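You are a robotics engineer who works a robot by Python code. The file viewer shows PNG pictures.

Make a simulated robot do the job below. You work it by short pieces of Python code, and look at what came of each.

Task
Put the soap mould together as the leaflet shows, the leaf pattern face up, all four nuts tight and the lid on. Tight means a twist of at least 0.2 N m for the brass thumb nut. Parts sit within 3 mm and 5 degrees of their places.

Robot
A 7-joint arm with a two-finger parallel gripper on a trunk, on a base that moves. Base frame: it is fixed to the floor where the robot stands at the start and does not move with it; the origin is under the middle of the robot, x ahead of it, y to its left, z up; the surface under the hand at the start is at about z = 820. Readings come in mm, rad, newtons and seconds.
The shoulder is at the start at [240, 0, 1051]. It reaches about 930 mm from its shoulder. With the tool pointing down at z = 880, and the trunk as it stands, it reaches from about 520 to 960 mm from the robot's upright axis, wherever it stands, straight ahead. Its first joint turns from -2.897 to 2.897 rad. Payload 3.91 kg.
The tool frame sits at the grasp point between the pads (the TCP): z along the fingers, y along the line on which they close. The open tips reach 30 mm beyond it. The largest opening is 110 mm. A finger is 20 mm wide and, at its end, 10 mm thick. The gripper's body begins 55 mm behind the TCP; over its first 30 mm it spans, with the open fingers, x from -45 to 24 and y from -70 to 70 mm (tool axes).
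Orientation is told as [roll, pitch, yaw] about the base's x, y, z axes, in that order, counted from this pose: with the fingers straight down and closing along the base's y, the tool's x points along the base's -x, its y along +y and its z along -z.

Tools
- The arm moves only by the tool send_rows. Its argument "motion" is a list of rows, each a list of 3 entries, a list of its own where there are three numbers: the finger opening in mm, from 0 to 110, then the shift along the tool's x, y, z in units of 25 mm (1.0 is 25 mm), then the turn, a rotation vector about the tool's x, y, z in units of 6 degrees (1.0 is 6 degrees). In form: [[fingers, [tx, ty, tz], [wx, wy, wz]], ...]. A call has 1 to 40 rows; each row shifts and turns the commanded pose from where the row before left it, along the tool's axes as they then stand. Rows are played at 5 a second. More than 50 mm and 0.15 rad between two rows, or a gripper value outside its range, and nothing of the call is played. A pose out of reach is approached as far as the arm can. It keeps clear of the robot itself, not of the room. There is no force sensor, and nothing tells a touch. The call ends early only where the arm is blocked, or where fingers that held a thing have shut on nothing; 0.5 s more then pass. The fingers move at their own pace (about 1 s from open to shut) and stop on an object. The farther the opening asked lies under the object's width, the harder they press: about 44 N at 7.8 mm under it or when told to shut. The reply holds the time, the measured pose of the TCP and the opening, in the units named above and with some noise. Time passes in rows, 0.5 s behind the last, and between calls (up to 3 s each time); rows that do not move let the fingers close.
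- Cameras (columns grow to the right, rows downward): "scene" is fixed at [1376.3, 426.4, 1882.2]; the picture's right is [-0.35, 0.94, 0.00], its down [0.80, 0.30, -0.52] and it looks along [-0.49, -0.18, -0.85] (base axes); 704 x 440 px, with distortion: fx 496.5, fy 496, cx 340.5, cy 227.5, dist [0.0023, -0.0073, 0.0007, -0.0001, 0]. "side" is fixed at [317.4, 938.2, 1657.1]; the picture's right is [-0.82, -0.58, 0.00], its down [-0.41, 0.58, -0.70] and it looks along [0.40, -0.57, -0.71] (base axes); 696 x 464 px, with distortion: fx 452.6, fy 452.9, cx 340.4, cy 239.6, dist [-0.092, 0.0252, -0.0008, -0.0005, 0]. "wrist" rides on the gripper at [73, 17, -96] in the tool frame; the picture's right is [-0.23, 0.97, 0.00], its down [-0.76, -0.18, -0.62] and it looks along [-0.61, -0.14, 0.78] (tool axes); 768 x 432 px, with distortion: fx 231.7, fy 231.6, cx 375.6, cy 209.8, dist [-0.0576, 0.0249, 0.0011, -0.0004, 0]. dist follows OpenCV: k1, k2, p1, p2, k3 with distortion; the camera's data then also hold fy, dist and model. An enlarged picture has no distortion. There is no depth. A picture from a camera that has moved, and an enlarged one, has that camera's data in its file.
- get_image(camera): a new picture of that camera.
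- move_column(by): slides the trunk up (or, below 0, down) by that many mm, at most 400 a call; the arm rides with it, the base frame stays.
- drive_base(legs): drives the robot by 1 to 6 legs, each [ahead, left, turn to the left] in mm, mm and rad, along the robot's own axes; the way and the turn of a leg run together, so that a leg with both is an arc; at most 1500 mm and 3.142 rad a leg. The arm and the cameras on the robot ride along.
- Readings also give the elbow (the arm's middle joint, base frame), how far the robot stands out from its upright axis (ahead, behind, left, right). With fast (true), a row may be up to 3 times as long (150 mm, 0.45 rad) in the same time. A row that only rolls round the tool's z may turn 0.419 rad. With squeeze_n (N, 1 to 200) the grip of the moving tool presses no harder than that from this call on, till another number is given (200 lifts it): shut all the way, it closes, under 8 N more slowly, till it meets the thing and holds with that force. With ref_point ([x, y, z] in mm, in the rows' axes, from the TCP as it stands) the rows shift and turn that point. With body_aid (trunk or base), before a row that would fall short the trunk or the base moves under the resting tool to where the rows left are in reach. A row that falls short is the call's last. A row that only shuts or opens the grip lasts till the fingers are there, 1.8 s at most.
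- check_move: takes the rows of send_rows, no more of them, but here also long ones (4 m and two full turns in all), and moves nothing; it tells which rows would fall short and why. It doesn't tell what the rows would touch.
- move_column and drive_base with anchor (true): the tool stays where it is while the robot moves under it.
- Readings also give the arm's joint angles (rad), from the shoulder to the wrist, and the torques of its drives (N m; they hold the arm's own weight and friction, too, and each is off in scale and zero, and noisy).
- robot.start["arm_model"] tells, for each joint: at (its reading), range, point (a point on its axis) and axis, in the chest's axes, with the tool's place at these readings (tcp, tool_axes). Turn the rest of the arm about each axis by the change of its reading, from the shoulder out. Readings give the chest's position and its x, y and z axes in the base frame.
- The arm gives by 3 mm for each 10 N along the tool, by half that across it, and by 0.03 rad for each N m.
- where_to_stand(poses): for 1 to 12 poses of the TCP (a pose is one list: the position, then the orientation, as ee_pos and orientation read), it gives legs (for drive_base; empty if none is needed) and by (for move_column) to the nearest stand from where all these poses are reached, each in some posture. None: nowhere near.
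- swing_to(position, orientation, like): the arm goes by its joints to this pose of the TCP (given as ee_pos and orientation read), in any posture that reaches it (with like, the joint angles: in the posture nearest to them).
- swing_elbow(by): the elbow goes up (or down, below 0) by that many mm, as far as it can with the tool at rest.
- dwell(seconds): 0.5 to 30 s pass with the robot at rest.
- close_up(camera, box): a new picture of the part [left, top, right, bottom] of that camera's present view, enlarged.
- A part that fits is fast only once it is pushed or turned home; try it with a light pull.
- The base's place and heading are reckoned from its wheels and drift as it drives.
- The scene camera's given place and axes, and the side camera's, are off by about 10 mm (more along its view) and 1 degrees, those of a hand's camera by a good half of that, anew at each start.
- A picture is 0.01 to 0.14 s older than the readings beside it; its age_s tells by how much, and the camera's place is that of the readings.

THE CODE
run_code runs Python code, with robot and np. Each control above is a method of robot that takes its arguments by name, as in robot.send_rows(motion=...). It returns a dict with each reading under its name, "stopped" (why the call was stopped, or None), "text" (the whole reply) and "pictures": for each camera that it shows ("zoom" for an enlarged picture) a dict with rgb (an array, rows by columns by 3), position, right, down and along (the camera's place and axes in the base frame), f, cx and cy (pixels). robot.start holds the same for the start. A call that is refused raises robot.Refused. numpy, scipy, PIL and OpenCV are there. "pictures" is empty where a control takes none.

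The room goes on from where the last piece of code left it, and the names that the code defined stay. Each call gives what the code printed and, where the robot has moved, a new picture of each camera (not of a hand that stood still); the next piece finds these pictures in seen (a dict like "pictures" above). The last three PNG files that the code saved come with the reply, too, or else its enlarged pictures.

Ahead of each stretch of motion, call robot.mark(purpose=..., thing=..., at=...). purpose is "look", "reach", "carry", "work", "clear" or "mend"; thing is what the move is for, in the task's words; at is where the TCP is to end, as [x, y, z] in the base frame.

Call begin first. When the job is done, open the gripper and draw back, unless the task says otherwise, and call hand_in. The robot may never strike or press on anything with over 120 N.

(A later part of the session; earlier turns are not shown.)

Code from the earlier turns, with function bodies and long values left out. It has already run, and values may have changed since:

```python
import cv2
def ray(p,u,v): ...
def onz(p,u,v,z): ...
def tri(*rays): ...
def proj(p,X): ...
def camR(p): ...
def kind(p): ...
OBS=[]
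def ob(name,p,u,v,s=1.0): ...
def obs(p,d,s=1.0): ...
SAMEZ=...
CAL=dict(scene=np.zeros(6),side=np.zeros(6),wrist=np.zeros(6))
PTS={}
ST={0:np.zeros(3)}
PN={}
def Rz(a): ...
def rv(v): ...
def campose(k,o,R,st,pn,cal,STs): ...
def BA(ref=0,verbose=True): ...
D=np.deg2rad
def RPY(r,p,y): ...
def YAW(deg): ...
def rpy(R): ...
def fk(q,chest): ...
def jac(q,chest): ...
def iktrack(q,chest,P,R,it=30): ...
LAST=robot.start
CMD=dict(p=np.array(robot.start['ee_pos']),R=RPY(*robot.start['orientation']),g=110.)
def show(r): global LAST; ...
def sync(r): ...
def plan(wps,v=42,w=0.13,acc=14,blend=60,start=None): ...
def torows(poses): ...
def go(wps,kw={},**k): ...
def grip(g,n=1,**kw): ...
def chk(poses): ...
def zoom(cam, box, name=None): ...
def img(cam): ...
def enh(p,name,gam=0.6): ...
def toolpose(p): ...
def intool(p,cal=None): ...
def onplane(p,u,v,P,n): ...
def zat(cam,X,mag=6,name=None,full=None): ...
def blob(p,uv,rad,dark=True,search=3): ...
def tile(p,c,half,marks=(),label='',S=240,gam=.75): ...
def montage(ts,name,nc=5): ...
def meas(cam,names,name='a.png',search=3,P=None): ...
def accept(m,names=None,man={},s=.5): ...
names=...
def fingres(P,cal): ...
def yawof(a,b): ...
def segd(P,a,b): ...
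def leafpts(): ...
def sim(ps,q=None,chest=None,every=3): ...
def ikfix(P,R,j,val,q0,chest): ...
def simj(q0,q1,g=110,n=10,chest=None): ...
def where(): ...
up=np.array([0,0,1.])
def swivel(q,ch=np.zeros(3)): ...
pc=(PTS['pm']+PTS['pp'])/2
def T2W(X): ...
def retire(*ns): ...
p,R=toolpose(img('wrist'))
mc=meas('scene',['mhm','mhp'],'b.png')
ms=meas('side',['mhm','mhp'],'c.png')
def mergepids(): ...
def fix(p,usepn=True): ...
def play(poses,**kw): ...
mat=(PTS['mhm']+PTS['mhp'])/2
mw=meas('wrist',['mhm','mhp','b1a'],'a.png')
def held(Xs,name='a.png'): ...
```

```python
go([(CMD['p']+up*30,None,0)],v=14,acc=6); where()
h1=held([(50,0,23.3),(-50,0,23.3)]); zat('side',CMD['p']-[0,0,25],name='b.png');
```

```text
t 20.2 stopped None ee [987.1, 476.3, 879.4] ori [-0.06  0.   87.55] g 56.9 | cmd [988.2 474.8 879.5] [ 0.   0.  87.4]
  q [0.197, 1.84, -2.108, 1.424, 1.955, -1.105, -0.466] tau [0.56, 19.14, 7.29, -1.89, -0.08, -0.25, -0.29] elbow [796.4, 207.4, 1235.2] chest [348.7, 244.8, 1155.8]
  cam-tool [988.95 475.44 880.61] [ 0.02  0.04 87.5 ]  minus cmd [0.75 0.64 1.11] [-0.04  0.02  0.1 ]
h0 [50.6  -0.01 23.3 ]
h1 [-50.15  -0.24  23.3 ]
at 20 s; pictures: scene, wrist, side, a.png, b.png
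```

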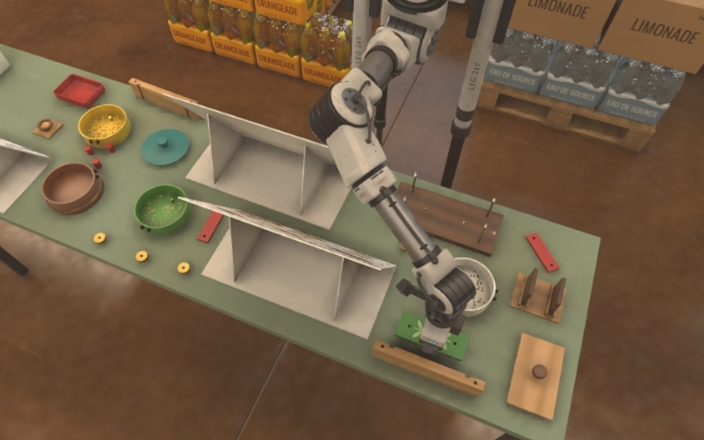

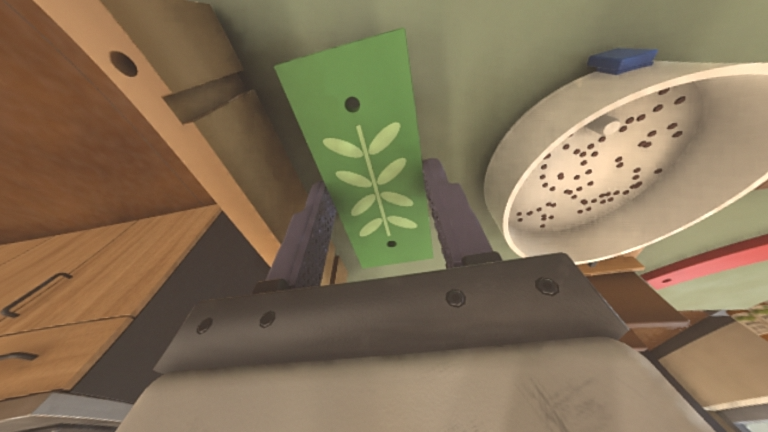

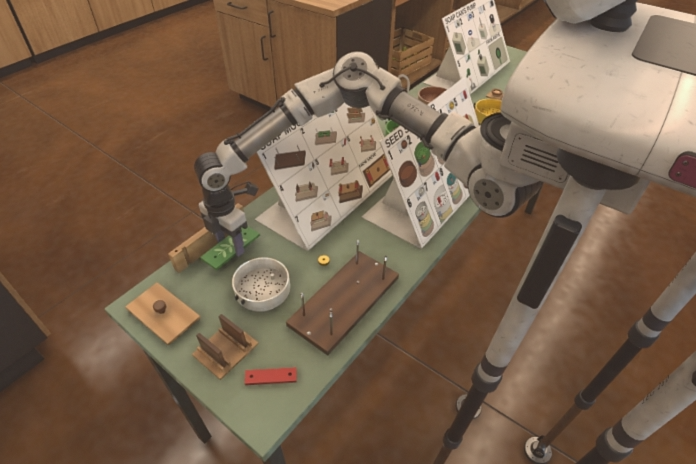

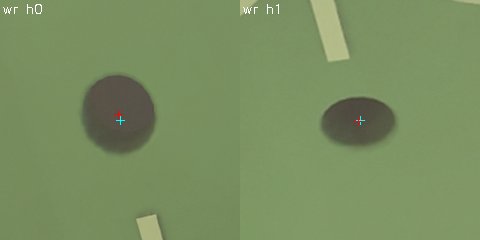

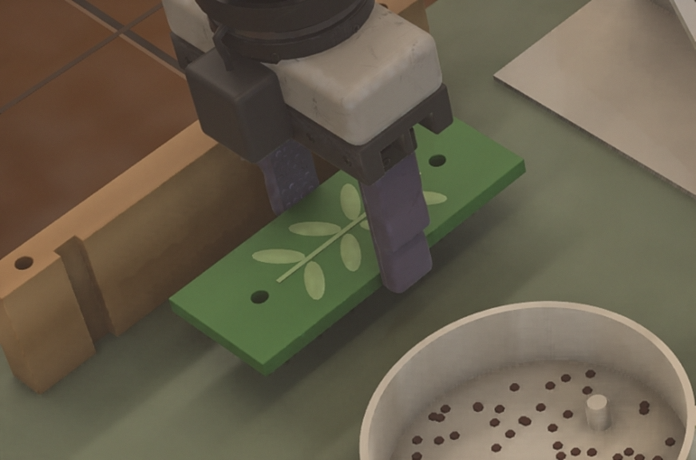

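```python
pc=(PTS['pm']+PTS['pp'])/2
go([((985,478,970),None,None),((790,470,980),None,None),((pc[0],pc[1],975),YAW(86.8),None),((pc[0],pc[1],935),None,None)],v=30,acc=8); where(); print(swivel(LAST['joint angles']))
h1=held([(50,0,23.3),(-50,0,23.3)],'b.png')
mw=meas('wrist',['b1a','b1b','sp','tFp','tNp','pp','pm','n0','Am','Ap'],'a.png')
```

```text
t 24.2 stopped None ee [673.0, 427.4, 933.5] ori [ 0.11  0.23 87.03] g 56.9 | cmd [672.97 428.34 935.  ] [ 0.   0.  86.8]
  q [0.543, 1.84, -1.723, 2.512, 1.616, -1.267, 0.422] tau [0.1, 10.78, 6.23, 0.42, -0.08, -0.16, -0.29] elbow [767.5, 96.1, 1246.5] chest [349.5, 244.5, 1155.9]
  cam-tool [671.99 427.77 934.3 ] [ 0.24  0.15 86.94]  minus cmd [-0.98 -0.57 -0.7 ] [-0.14  0.24  0.14]
72.62629043254607
h0 [50.62 -0.01 23.3 ]
h1 [-50.12  -0.26  23.3 ]
at 24 s; pictures: scene, wrist, side, b.png, a.png
```

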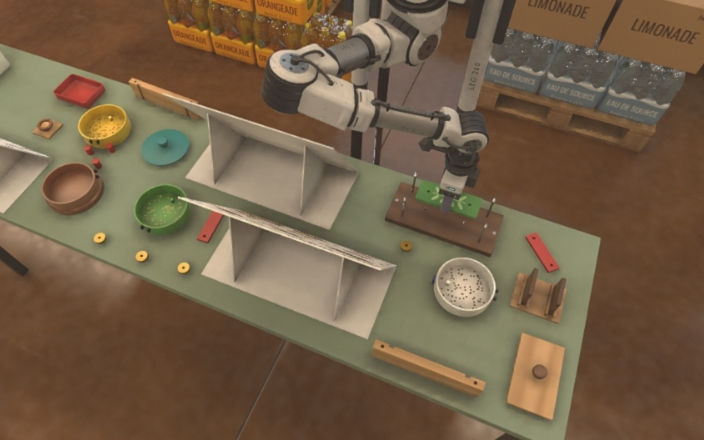

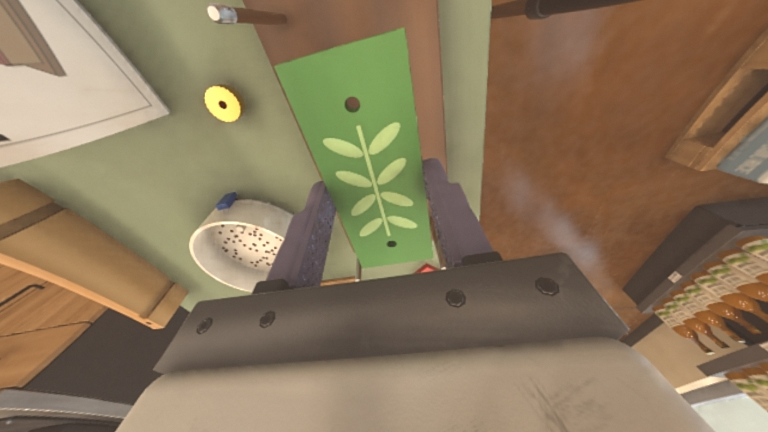

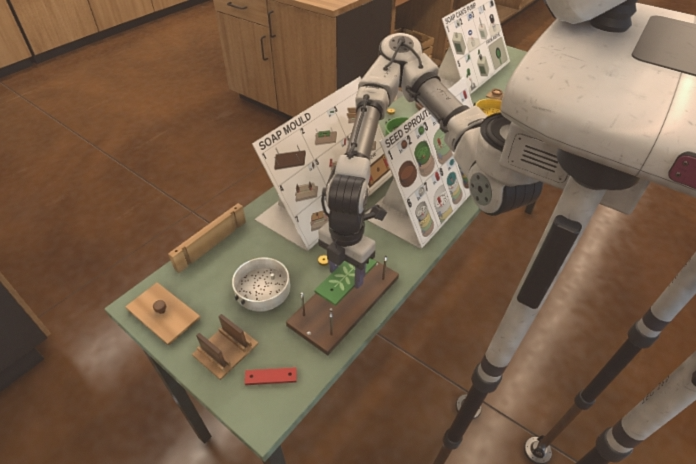

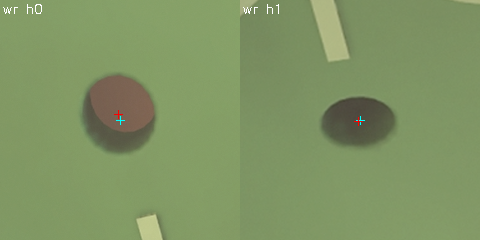

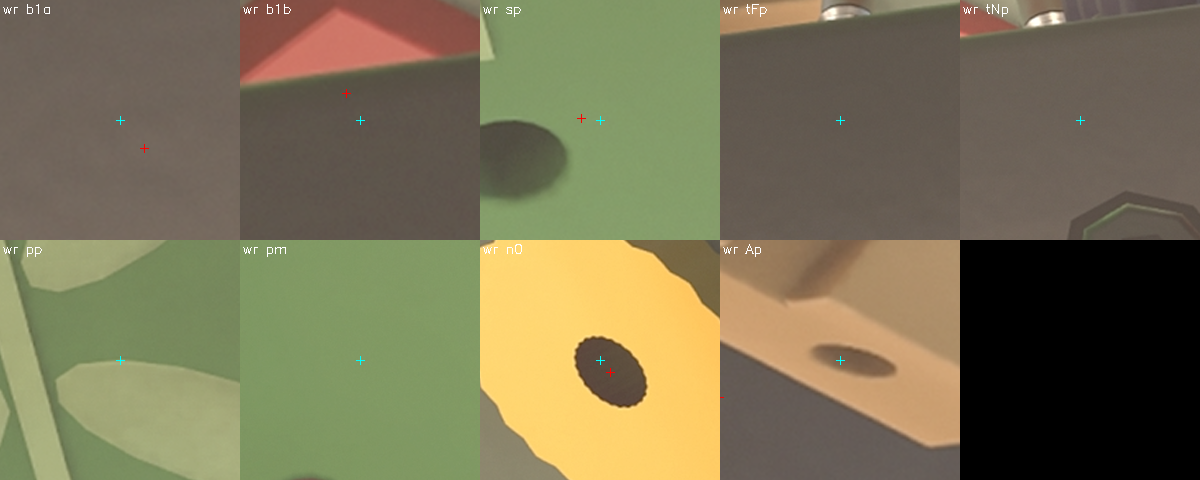

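```python
accept(mw,['n0'],dict(Ap=(853.5,360.5)))
mw=meas('wrist',['tFm','tNm','sm'],'a.png')
def fixedheld(Xs,names=('b.png','c.png')):
    W=T2W(Xs); HP={'h%d'%i:x for i,x in enumerate(W)}
    m1=meas('scene',list(HP),names[0],P=HP); m2=meas('side',list(HP),names[1],P=HP)
    for n,x in HP.items():
        s=n+' pred '+str(x); rs=[]
        for m,c in((m1,'scene'),(m2,'side')):
            if n in m and m[n]['uv'] is not None:
                f=fix(m[n]['p']); rs.append(ray(f,*m[n]['uv'])); s+=' | %s %s'%(c,onz(f,*m[n]['uv'],x[2])-x)
        if len(rs)==2: X,e=tri(*rs); s+=' | tri %s %.2f'%(X,e[0])
        print(s)
    return m1,m2
fixedheld(h1);
```

```text
h0 pred [669.19 377.16 911.14] | scene [-1.6  -1.33 -0.  ] | side [-10.82  -3.24   0.  ] | tri [661.54 373.19 905.96] 2.92
h1 pred [674.82 477.75 910.87] | scene [-1.58 -1.63  0.  ] | side [ 0.11 -2.28  0.  ] | tri [674.28 476.15 912.17] 0.12
at 24 s; pictures: a.png, b.png, c.png
```

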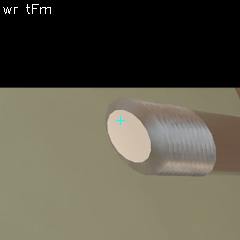

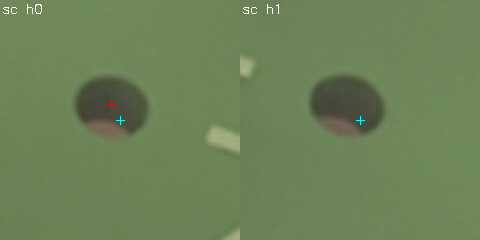

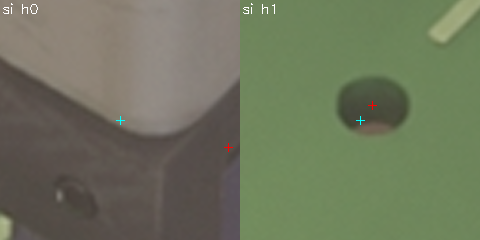

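```python
from scipy.ndimage import map_coordinates, gaussian_filter1d
blob0=blob
def blob(p,uv,rad,dark=True,search=3):
    b=blob0(p,uv,rad,dark,search)
    if b is None: return None
    c=b[0]; I=p['rgb'].astype(np.float32)
    try:
        for it in range(2):
            th=np.linspace(0,2*np.pi,60,endpoint=False); rr=np.arange(0,rad*2.3,.25)
            X=c[0]+np.outer(np.cos(th),rr);Y=c[1]+np.outer(np.sin(th),rr)
            S=np.stack([map_coordinates(I[...,k],[Y,X],order=1,mode='nearest') for k in range(3)],-1)
            bg=np.median(S[:,(rr>rad*1.45)&(rr<rad*1.9)].reshape(-1,3),0)
            d=gaussian_filter1d(np.linalg.norm(S-bg,axis=2),2,axis=1); d0=np.median(d[:,:max(2,int(rad*1.6))])
            E=[]
            for i in range(len(th)):
                j=np.where(d[i]<.25*d0)[0]; j=j[j>4]
                if not len(j): continue
                j=j[0]; lo=max(0,j-int(8+rad*.3)); g=-np.gradient(d[i])[lo:j+4]; g=np.clip(g-.4*g.max(),0,None)
                r_=(lo+(g*np.arange(len(g))).sum()/g.sum())*.25; E.append(c+r_*np.array([np.cos(th[i]),np.sin(th[i])]))
            E=np.array(E,np.float32)
            for _ in range(3):
                (x,y),(a,b_),an=cv2.fitEllipse(E); Q=(E-[x,y])@Rz(D(an))[:2,:2]; e=np.abs(np.hypot(Q[:,0]/a*2,Q[:,1]/b_*2)-1); E=E[e<max(2.5*np.median(e),.02)]
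            c=np.array([x,y])
        if np.linalg.norm(c-b[0])<rad*.6: return c,np.pi*a*b_/4
    except Exception as ex: pass
    return b
accept(mw,[],dict(tFm=(128.5,135.5)))
m1,m2=fixedheld(h1)
HP={'h%d'%i:x for i,x in enumerate(T2W(h1))}; m0=meas('wrist',list(HP),'a.png',P=HP)
for m,ns in((m0,['h0','h1']),(m1,['h0','h1']),(m2,['h1'])):
    accept({'M1'+n:m[n] for n in ns})
PNS=np.array([.9,.9,.9,2,2,2.])
BA(ref=1); print(np.array(list(PN.values())))
for k in names[:4]+['M1h0','M1h1']+names[-6:]: print(k,PTS[k])
```

```text
h0 pred [669.19 377.16 911.14] | scene [-1.31 -1.24  0.  ] | side [-11.17  -3.47   0.  ] | tri [661.4  373.04 905.67] 3.20
h1 pred [674.82 477.75 910.87] | scene [-1.3  -1.64  0.  ] | side [ 0.07 -2.24  0.  ] | tri [674.37 476.11 911.95] 0.07
rms 0.28774401134030514 
 {'scene': array([-3.46,  8.31,  2.88, -0.91, -5.83, 14.86]), 'side': array([ -9.63,  -6.89, -12.9 ,  -8.93,   1.71,  -0.25]), 'wrist': array([ -0.15,  -5.36,  -1.1 , -13.11,  -8.84,   1.6 ])} {0: array([ 3.42,  2.24, -1.29]), 1: array([-0., -0.,  0.])}
[[ 0.01  0.    0.56  0.48 -0.51 -0.02]
 [ 0.32  0.52  0.09  2.4  -0.76  0.05]
 [ 0.08 -0.77 -0.87 -0.19 -0.67 -0.08]
 [ 0.73 -0.33 -0.11  0.63 -0.59 -1.13]
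 [-0.42  0.22  0.26  0.08 -0.27  0.3 ]
 [-0.43  0.06  0.24  0.19  0.05  0.54]
 [-0.12 -0.51  0.41 -0.7  -0.01 -0.24]
 [-0.32  0.77 -0.71 -0.88 -0.86  0.9 ]]
mhm [985.57 425.06 826.99]
mhp [990.41 524.97 826.99]
Am [1054.14  384.23  878.87]
Ap [1063.17  578.23  878.85]
M1h0 [668.84 376.44 912.36]
M1h1 [674.63 476.4  911.94]
pm [670.2  378.79 842.15]
pp [676.04 478.6  842.15]
tNm [628.42 334.14 917.36]
tNp [639.84 527.84 917.38]
tFm [706.42 329.56 917.37]
tFp [717.65 523.48 917.39]
at 24 s; pictures: b.png, c.png, a.png
```

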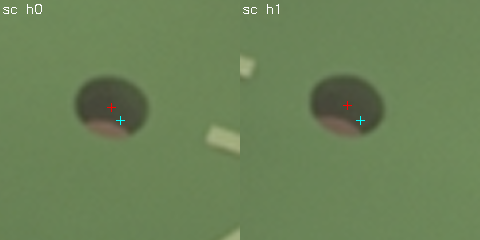

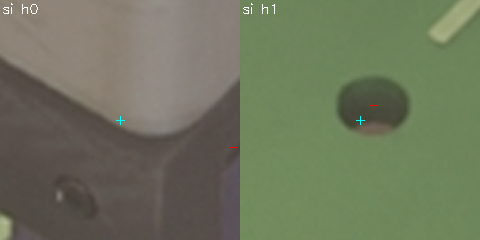

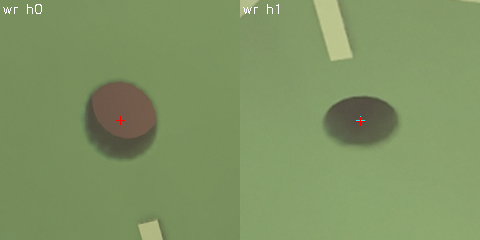

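```python
show(robot.swing_elbow(by=70))
go([(CMD['p']+[1.4,2.3,-60.3],None,0)],v=22,acc=9); where()
m1,m2=fixedheld(h1); held(h1);
```

```text
t 25.2 stopped None ee [672.9, 427.7, 933.8] ori [ 0.    0.23 87.15] g 56.9 | cmd [672.97 428.34 935.  ] [ 0.   0.  86.8]
  q [0.494, 2.068, -1.815, 2.512, 1.702, -1.037, 0.4] tau [0.76, 10.2, 5.8, -0.33, -0.02, -0.25, -0.31] elbow [747.0, 125.5, 1319.6] chest [349.2, 244.6, 1155.6]
t 26.6 stopped None ee [675.2, 429.9, 874.4] ori [ 0.    0.23 87.03] g 56.9 | cmd [674.37 430.64 874.7 ] [ 0.   0.  86.8]
  q [0.44, 1.852, -1.96, 2.471, 1.447, -1.114, 0.487] tau [0.22, 11.75, 5.99, 1.86, 0.01, -0.19, -0.25] elbow [778.8, 126.7, 1242.6] chest [349.4, 244.5, 1156.2]
  cam-tool [674.58 431.12 874.43] [ 0.11  0.24 86.95]  minus cmd [ 0.21  0.48 -0.27] [-0.23  0.12  0.15]
h0 pred [671.84 380.47 851.34] | scene [-1.46 -0.87 -0.  ] | side [ 3.11 13.46  0.  ] | tri [673.76 385.24 849.23] 6.89
h1 pred [677.45 481.06 850.92] | scene [-1.36 -1.44 -0.  ] | side [-0.16 -1.99  0.  ] | tri [676.83 479.6  851.95] 0.05
h0 [50.58  0.14 23.3 ]
h1 [-50.17  -0.29  23.3 ]
at 27 s; pictures: scene, wrist, side, b.png, c.png, a.png
```

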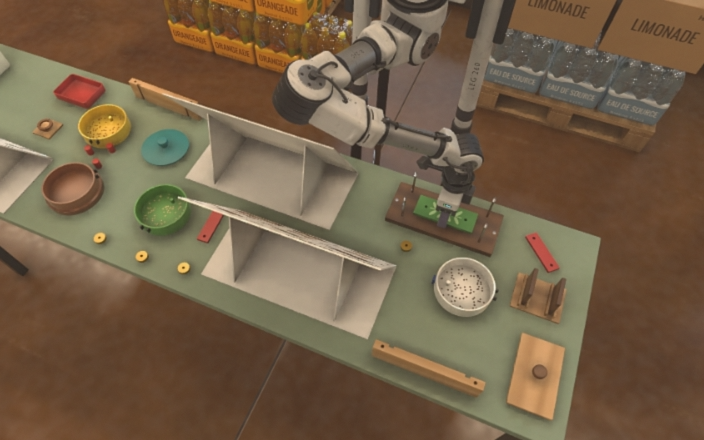

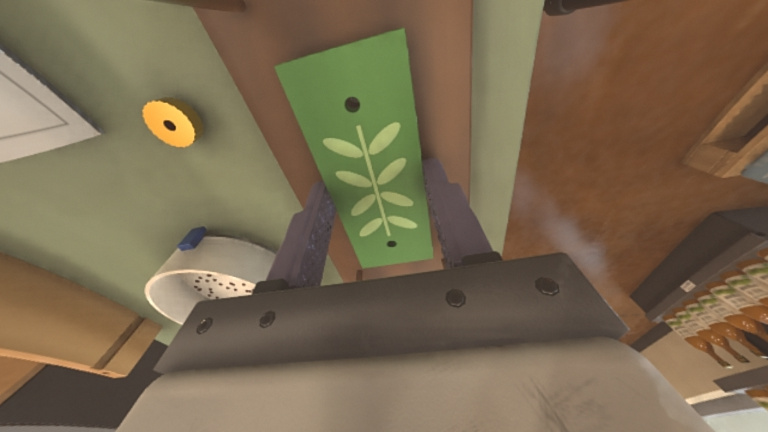

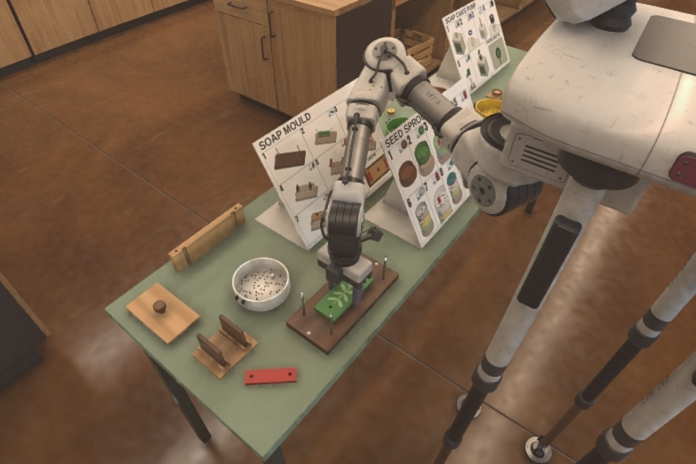

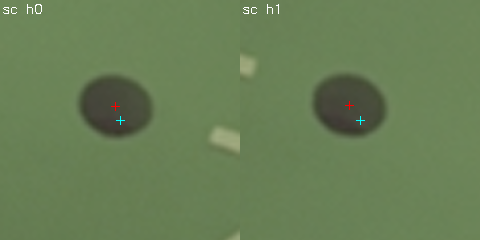

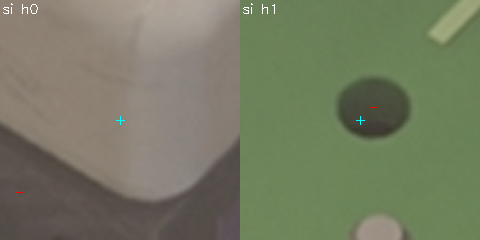

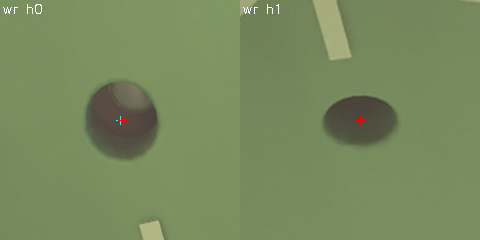

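```python
p0=CMD['p'].copy(); R=CMD['R']
play([(p0+[-.6,-.8,-1.5],R,0),(p0+[-.6,-.8,-4],R,0),(p0+[-.6,-.8,-7],R,0),(p0+[-.6,-.8,-9.8],R,0)]); where()
m1,m2=fixedheld(h1); held(h1);
```

```text
t 27.6 stopped None ee [674.0, 430.0, 868.0] ori [ 0.06  0.   87.03] g 56.9 | cmd [673.77 429.84 864.9 ] [ 0.   0.  86.8]
  q [0.435, 1.836, -1.981, 2.47, 1.417, -1.11, 0.499] tau [-0.69, 10.21, 3.42, 1.42, 0.16, -0.24, -0.17] elbow [784.0, 125.7, 1239.0] chest [349.1, 244.3, 1156.4]
  cam-tool [673.61 429.21 867.91] [ 0.02  0.13 86.98]  minus cmd [-0.16 -0.63  3.01] [-0.12  0.02  0.18]
h0 pred [670.94 378.61 844.72] | scene [-1.25  0.64  0.  ] | side [-0.76 14.59  0.  ] | tri [670.42 383.86 839.87] 5.80
h1 pred [676.49 479.2  844.5 ] | scene [-1.18  0.04  0.  ] | side [-0.51 -0.23  0.  ] | tri [675.73 479.25 845.06] 0.04
h0 [50.59  0.1  23.3 ]
h1 [-50.18  -0.29  23.3 ]
at 28 s; pictures: scene, wrist, side, b.png, c.png, a.png
```

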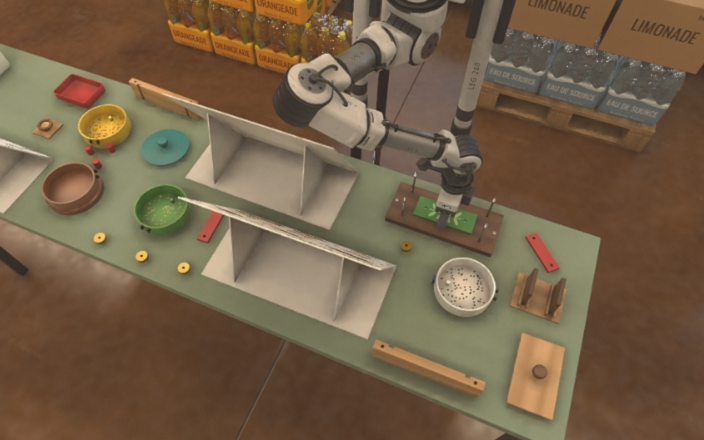

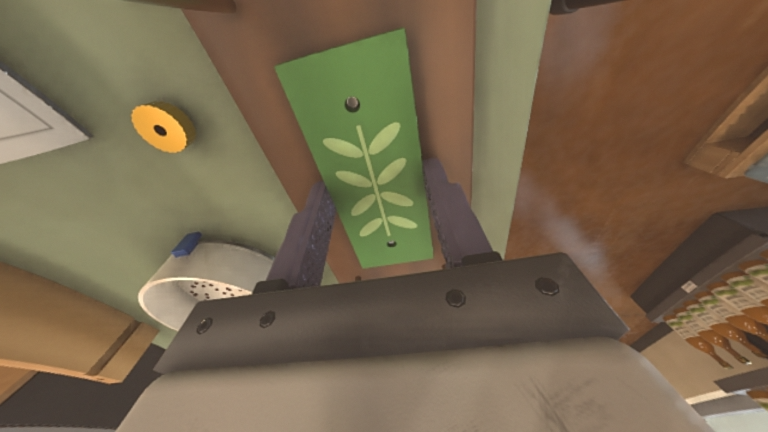

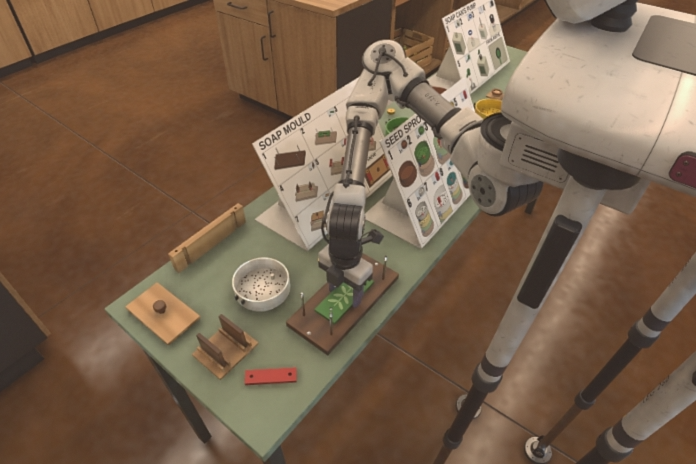

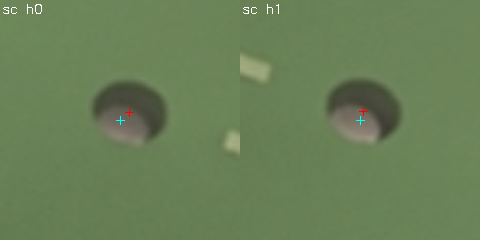

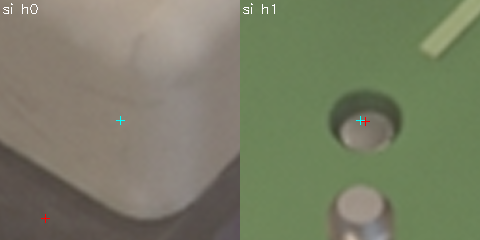

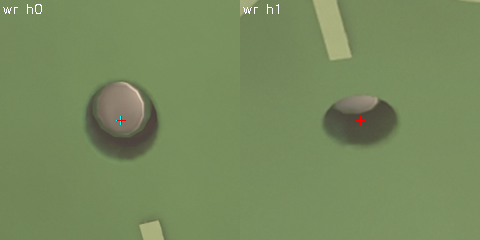

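```python
robot.mark(purpose="clear",thing="leaf pattern mat",at=[674,430,960])
play([(CMD['p']+up*2,CMD['R'],68),(CMD['p']+up*2,CMD['R'],68),(CMD['p']+up*2.5,CMD['R'],68)])
wA=(PTS['Am']+PTS['Ap'])/2; ya=yawof('Am','Ap'); print(wA,ya)
robot.mark(purpose="reach",thing="side wall",at=[float(wA[0]),float(wA[1]),878.])
go([((676,432,985),None,68),((800,480,990),None,55),((wA[0],wA[1],985),YAW(ya),45),((wA[0],wA[1],935),None,45)],v=42); where(); print(swivel(LAST['joint angles']))
mw=meas('wrist',['Am','Ap','b1a','b1b','sp','tFp'],'a.png')
zoom('side',[290,240,410,350],'b.png');
```

```text
t 28.4 stopped None ee [673.9, 430.0, 868.0] ori [ 0.06  0.   86.8 ] g 67.9 | cmd [673.77 429.84 867.4 ] [ 0.   0.  86.8]
  q [0.436, 1.836, -1.979, 2.471, 1.417, -1.112, 0.503] tau [0.9, 11.87, 6.06, 2.39, -0.02, -0.24, -0.25] elbow [782.2, 127.6, 1238.3] chest [349.3, 244.4, 1156.1]
[1058.66  481.23  878.86] 87.3331754802494
t 32.3 stopped None ee [1057.8, 480.9, 933.9] ori [ 0.29  0.11 87.2 ] g 44.0 | cmd [1058.66  481.23  935.  ] [ 0.    0.   87.33]
  q [0.161, 1.646, -1.747, 1.075, 1.726, -1.456, -0.621] tau [0.39, 19.96, 7.37, 0.26, -0.1, -0.18, -0.26] elbow [808.1, 222.6, 1176.4] chest [349.5, 244.4, 1156.1]
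  cam-tool [1057.45  479.61  934.8 ] [ 0.32  0.05 87.1 ]  minus cmd [-1.21 -1.62 -0.2 ] [-0.04  0.33 -0.23]
79.12670655326302
at 32 s; pictures: scene, wrist, side, a.png, b.png
```

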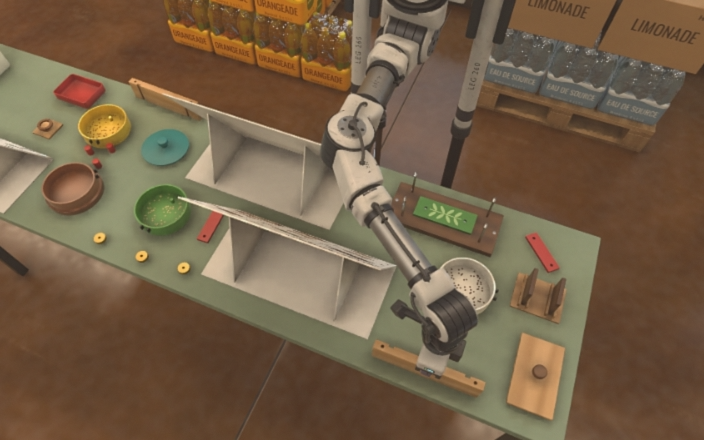

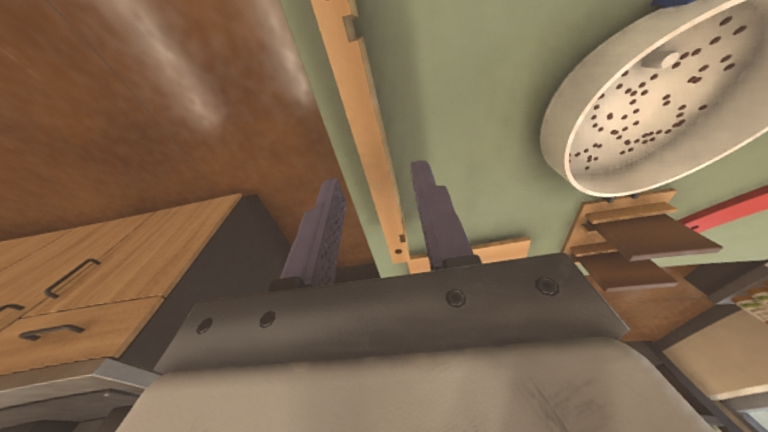

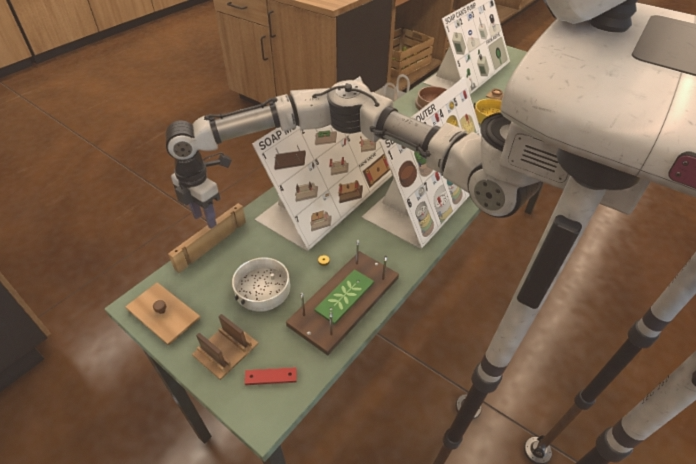

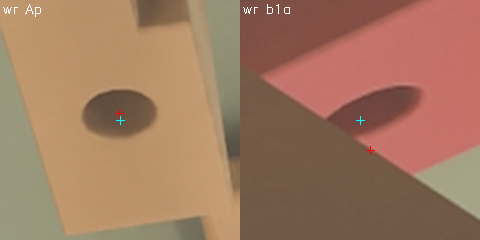

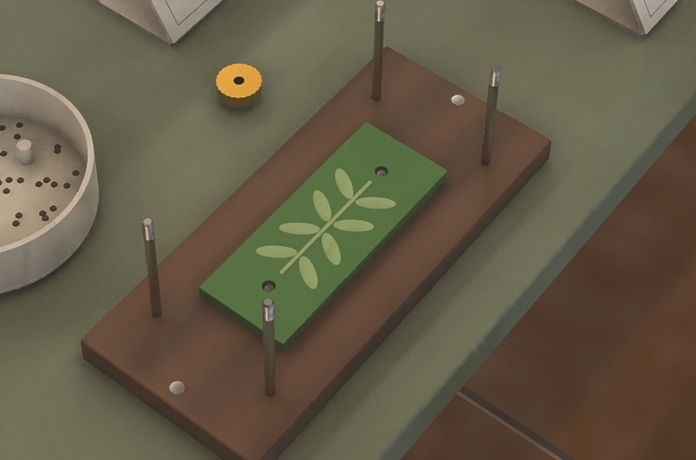

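```python
accept(mw,['Ap'])
show(robot.swing_elbow(by=75))
go([((wA[0]+1,wA[1]+1.6,877),None,45)],v=25,acc=10)
grip(0); p,R=where()
hA=(np.array([PTS['Am'],PTS['Ap']])-p)@R; print(hA)
m1,m2=fixedheld(hA)
```

```text
t 33.5 stopped None ee [1057.2, 482.9, 935.3] ori [ 0.23  0.   87.2 ] g 44.0 | cmd [1058.66  481.23  935.  ] [ 0.    0.   87.33]
  q [0.052, 1.892, -2.222, 1.077, 2.204, -1.208, -0.724] tau [0.94, 20.12, 5.54, -3.72, -0.18, -0.28, -0.28] elbow [797.5, 255.8, 1251.0] chest [349.2, 244.6, 1155.8]
t 34.8 stopped None ee [1059.5, 483.2, 876.7] ori [ 0.29  0.   87.2 ] g 44.0 | cmd [1059.66  482.83  877.  ] [ 0.    0.   87.33]
  q [0.059, 1.747, -2.149, 1.03, 2.053, -1.194, -0.696] tau [0.79, 20.96, 5.6, -2.11, -0.2, -0.12, -0.23] elbow [809.1, 253.9, 1201.2] chest [349.4, 244.5, 1156.0]
t 36.0 stopped None ee [1059.9, 483.0, 876.8] ori [ 0.23  0.11 87.2 ] g 17.6 | cmd [1059.66  482.83  877.  ] [ 0.    0.   87.33]
  q [0.058, 1.745, -2.149, 1.028, 2.051, -1.194, -0.696] tau [-0.2, 20.67, 5.44, -2.79, -0.21, -0.38, -0.2] elbow [807.4, 254.2, 1201.1] chest [349.4, 244.4, 1156.0]
  cam-tool [1060.14  482.83  876.91] [ 0.17  0.08 87.07]  minus cmd [ 0.48 -0.   -0.09] [-0.08  0.17 -0.26]
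[[ 98.78   0.96  -1.81]
 [-95.43   1.85  -2.07]]
h0 pred [1054.14  384.23  878.87] | scene [0.92 0.08 0.  ] | side [ 1.11 -0.08  0.  ] | tri [1055.1   384.29  879.04] 0.02
h1 pred [1063.17  578.23  878.85] | scene [1.21 0.12 0.  ] | side [ 1.58 -0.01  0.  ] | tri [1064.48  578.32  879.12] 0.02
at 36 s; pictures: scene, wrist, side, b.png, c.png
```

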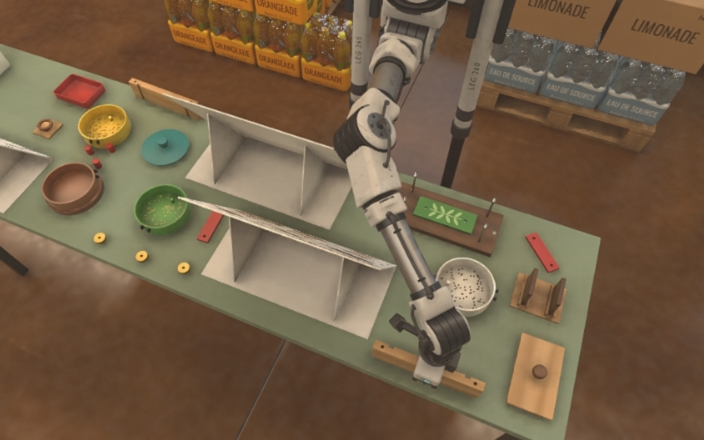

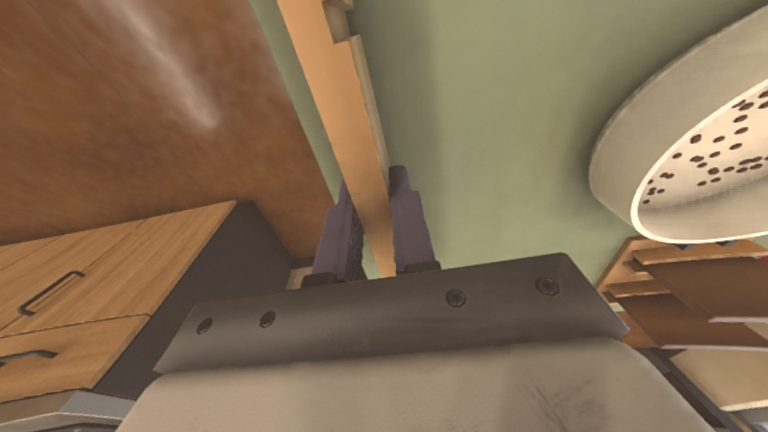

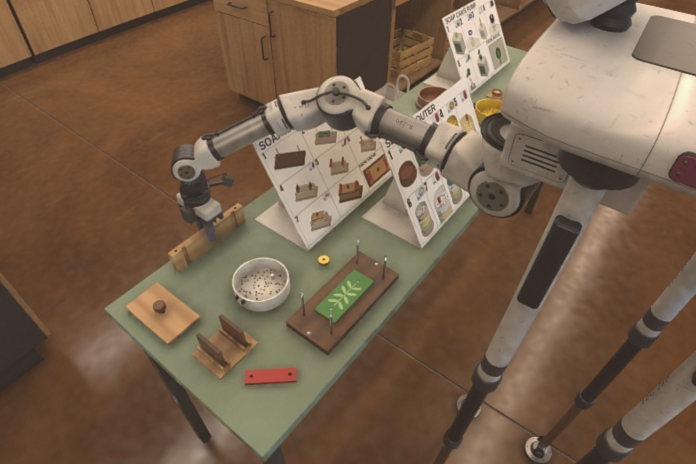

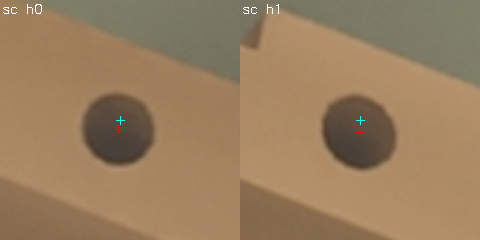

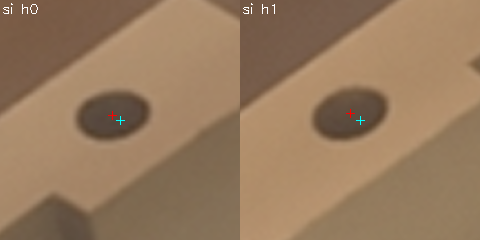

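```python
hA=(np.array([[1055.1,384.29,879.04],[1064.48,578.32,879.12]])-p)@R; print(hA); vA=R.T@up; print(vA)
cF=(PTS['tFm']+PTS['tFp'])/2; yF=yawof('tFm','tFp')
tg=np.array([cF[0]+.6,cF[1]+2.8,981])
robot.mark(purpose="carry",thing="side wall",at=[float(tg[0]),float(tg[1]),895.])
go([((1059,505,975),None,0),((800,495,1005),None,0),((tg[0],tg[1],1005),YAW(yF),0),(tg,None,0)],v=36,acc=10); where(); print(swivel(LAST['joint angles']))
m1,m2=fixedheld(hA); print(PTS['tFm'],PTS['tFp'])
```

```text
[[ 98.67   0.    -1.98]
 [-95.59   0.55  -2.35]]
[ 0.  0. -1.]
t 39.7 stopped None ee [711.8, 430.8, 982.9] ori [ 0.   -0.23 86.69] g 17.6 | cmd [712.63 429.32 981.  ] [ 0.    0.   86.68]
  q [0.607, 1.847, -1.573, 2.412, 1.756, -1.363, 0.274] tau [0.99, 11.55, 7.37, -0.1, -0.16, -0.13, -0.28] elbow [753.0, 75.2, 1255.0] chest [349.5, 244.4, 1156.0]
  cam-tool [711.76 429.58 982.26] [-0.03 -0.06 86.61]  minus cmd [-0.88  0.26  1.26] [ 0.06 -0.03 -0.07]
75.12875643144393
h0 pred [705.93 331.09 984.13] | scene [-0.67  0.18  0.  ] | side [-1.43  4.4   0.  ] | tri [705.11 332.29 982.43] 1.46
h1 pred [716.85 525.03 984.71] | scene [-0.45  0.14  0.  ] | side [ 0.01 -0.14  0.  ] | tri [716.66 525.13 985.07] 0.01
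[706.42 329.56 917.37] [717.65 523.48 917.39]
at 40 s; pictures: scene, wrist, side, b.png, c.png
```

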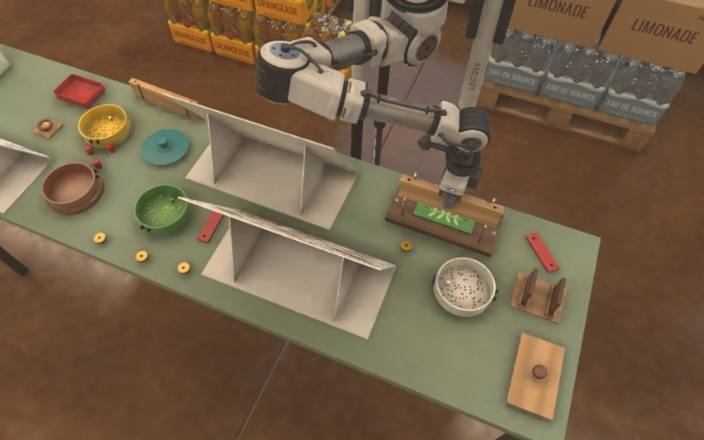

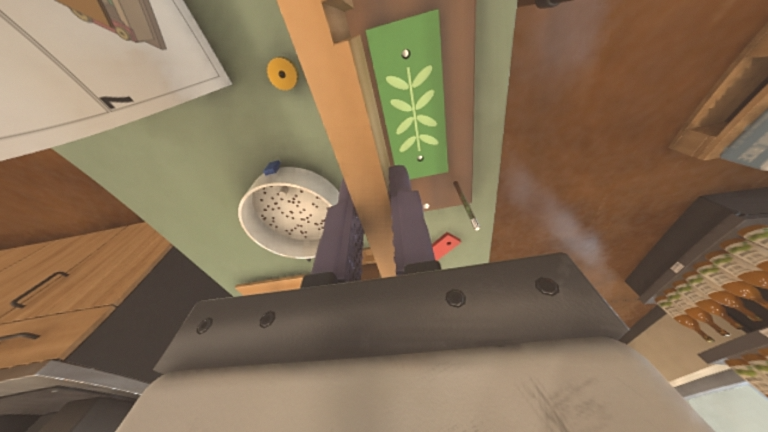

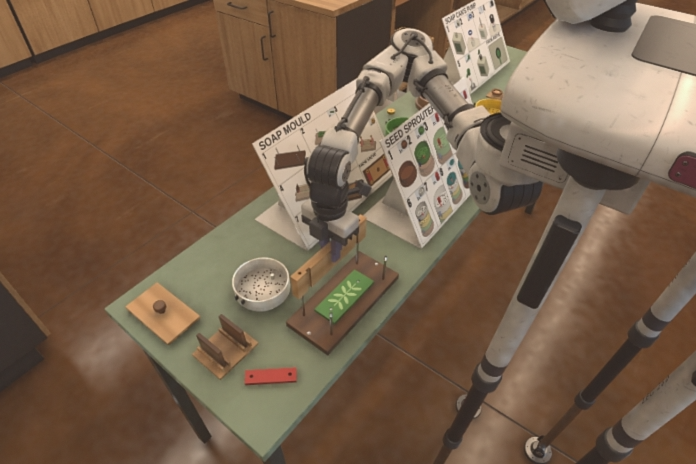

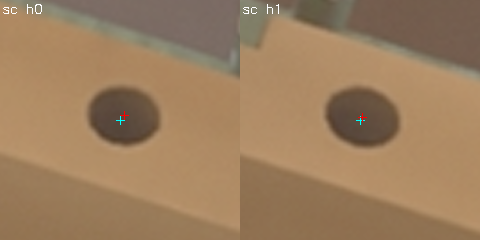

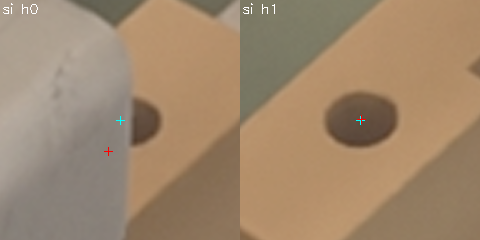

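```python
mw=meas('wrist',['n0','b1b','sp','tNp'],'a.png')
p0=CMD['p'].copy(); R=CMD['R']
play([(p0+[.75,-1.85,-3],R,0),(p0+[.75,-1.85,-5.5],R,0)]); where()
m1,m2=fixedheld(hA); print(PTS['tFm'],PTS['tFp'])
```

```text
t 40.4 stopped None ee [713.3, 428.0, 977.1] ori [ 0.11 -0.23 86.69] g 17.6 | cmd [713.38 427.47 975.5 ] [ 0.    0.   86.68]
  q [0.613, 1.838, -1.588, 2.412, 1.74, -1.358, 0.269] tau [-0.05, 11.17, 7.08, -0.55, -0.15, -0.15, -0.3] elbow [754.5, 72.5, 1252.8] chest [349.6, 244.5, 1155.9]
  cam-tool [714.01 427.35 977.15] [ 0.1  -0.17 86.57]  minus cmd [ 0.62 -0.12  1.65] [ 0.17  0.09 -0.12]
h0 pred [708.1  328.86 978.85] | scene [-1.2   0.16  0.  ] | side [-1.63  0.01  0.  ] | tri [706.61 328.87 978.64] 0.16
h1 pred [719.19 522.8  979.78] | scene [-0.85  0.12  0.  ] | side [-1.16  0.22  0.  ] | tri [718.16 522.91 979.57] 0.03
[706.42 329.56 917.37] [717.65 523.48 917.39]
at 40 s; pictures: scene, wrist, side, a.png, b.png, c.png
```

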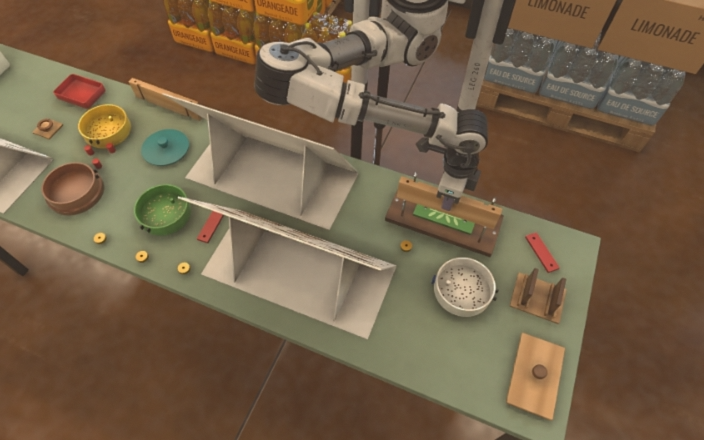

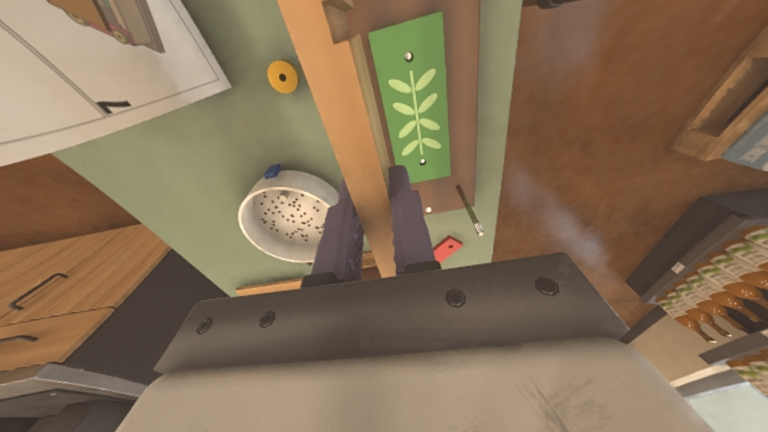

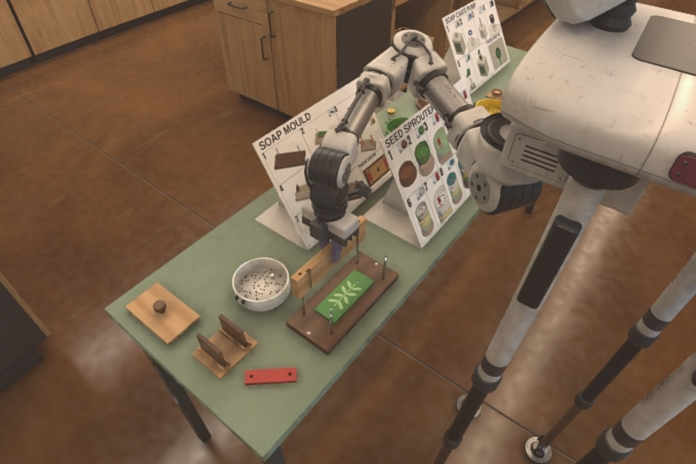

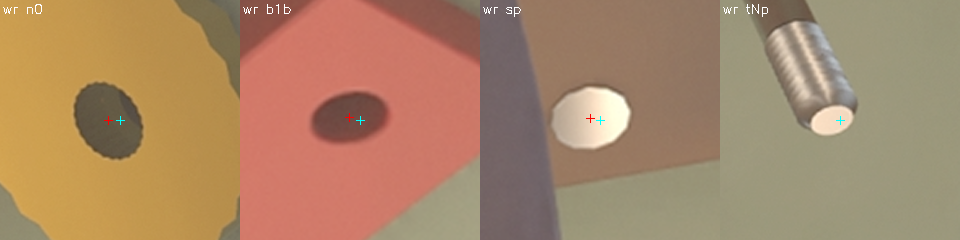

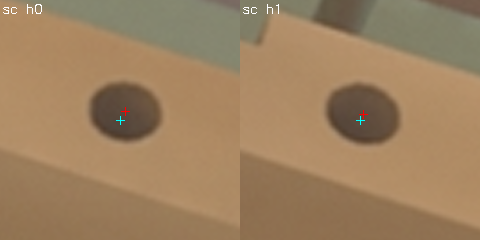

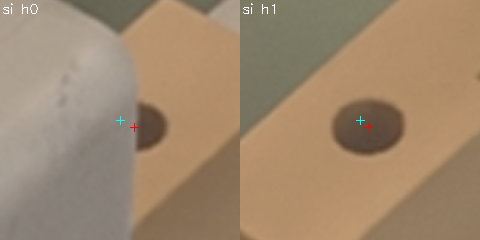

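```python
accept(mw,['n0','b1b'],dict(sp=(591,118),tNp=(832,120)))
p0=CMD['p'].copy(); R=CMD['R']
play([(p0+[-.1,.2,-d],R,0) for d in (3,6,9,13)]); where()
m1,m2=fixedheld(hA)
```

```text
t 41.5 stopped None ee [713.7, 428.3, 963.4] ori [ 0.17 -0.17 86.63] g 17.6 | cmd [713.28 427.67 962.5 ] [ 0.    0.   86.68]
  q [0.604, 1.822, -1.627, 2.414, 1.698, -1.344, 0.279] tau [-0.04, 11.27, 7.1, -0.34, -0.03, -0.21, -0.22] elbow [759.9, 76.1, 1244.5] chest [349.6, 244.5, 1155.9]
  cam-tool [713.16 427.61 962.86] [ 0.15 -0.18 86.62]  minus cmd [-0.13 -0.07  0.36] [ 0.19  0.14 -0.06]
h0 pred [707.35 329.1  964.53] | scene [-0.73 -0.05  0.  ] | side [ 0.2  -0.79  0.  ] | tri [707.14 329.07 965.3 ] 0.07
h1 pred [718.24 523.05 965.51] | scene [-0.05  0.02  0.  ] | side [ 0.94 -0.43  0.  ] | tri [718.75 523.03 966.25] 0.04
at 42 s; pictures: scene, wrist, side, b.png, c.png
```

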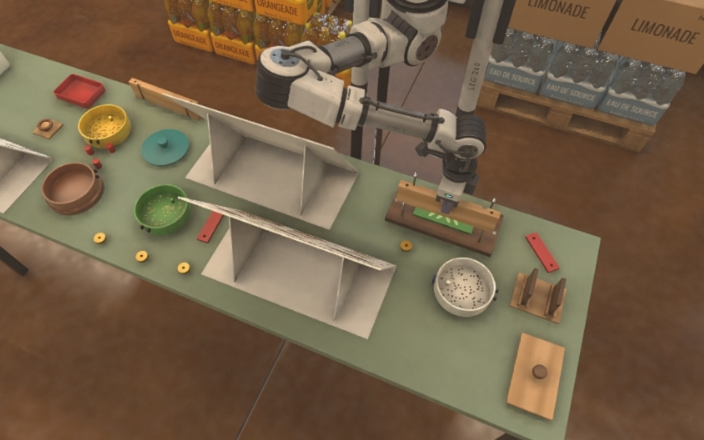

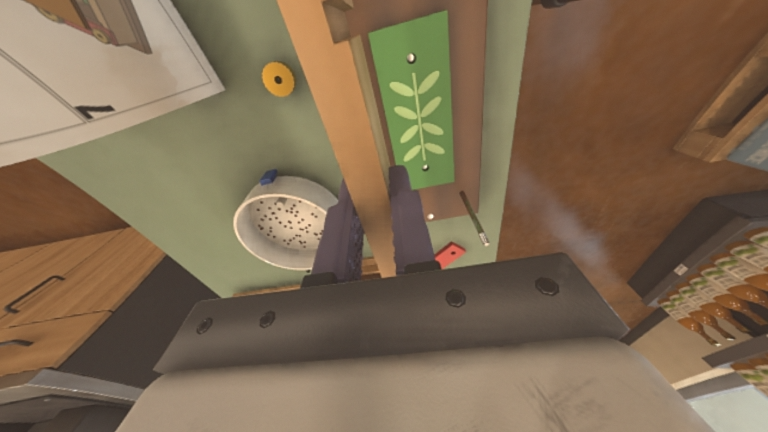

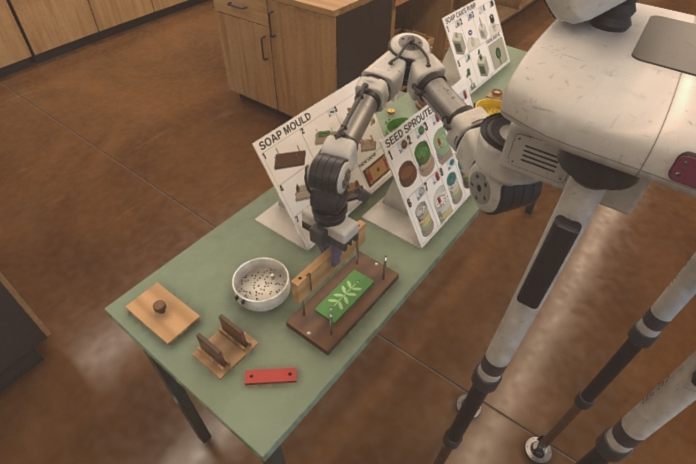

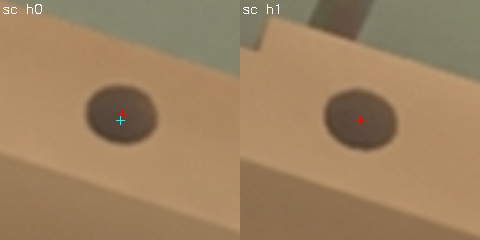

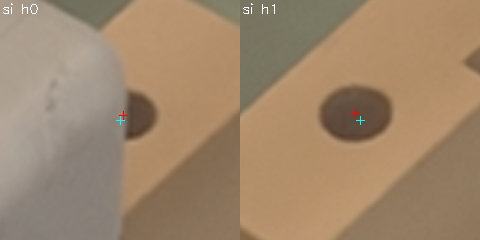

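```python
p0=CMD['p'].copy()
go([(p0+[-.5,.3,-20],None,0),(p0+[-.6,.4,-69],None,0)],v=13,acc=6); where()
zat('side',cF,mag=4,name='a.png'); zat('scene',cF,mag=4,name='b.png');
```

```text
t 43.5 stopped None ee [712.4, 428.8, 895.7] ori [-0.06  0.   86.69] g 17.6 | cmd [712.68 428.07 893.5 ] [ 0.    0.   86.68]
  q [0.552, 1.737, -1.826, 2.4, 1.496, -1.276, 0.328] tau [-0.09, 11.91, 6.65, 1.41, -0.09, -0.13, -0.24] elbow [769.3, 86.4, 1208.6] chest [349.4, 244.5, 1155.8]
  cam-tool [712.15 428.53 895.72] [ 0.   -0.04 86.57]  minus cmd [-0.53  0.46  2.22] [ 0.04 -0.   -0.11]
at 44 s; pictures: scene, wrist, side, a.png, b.png
```

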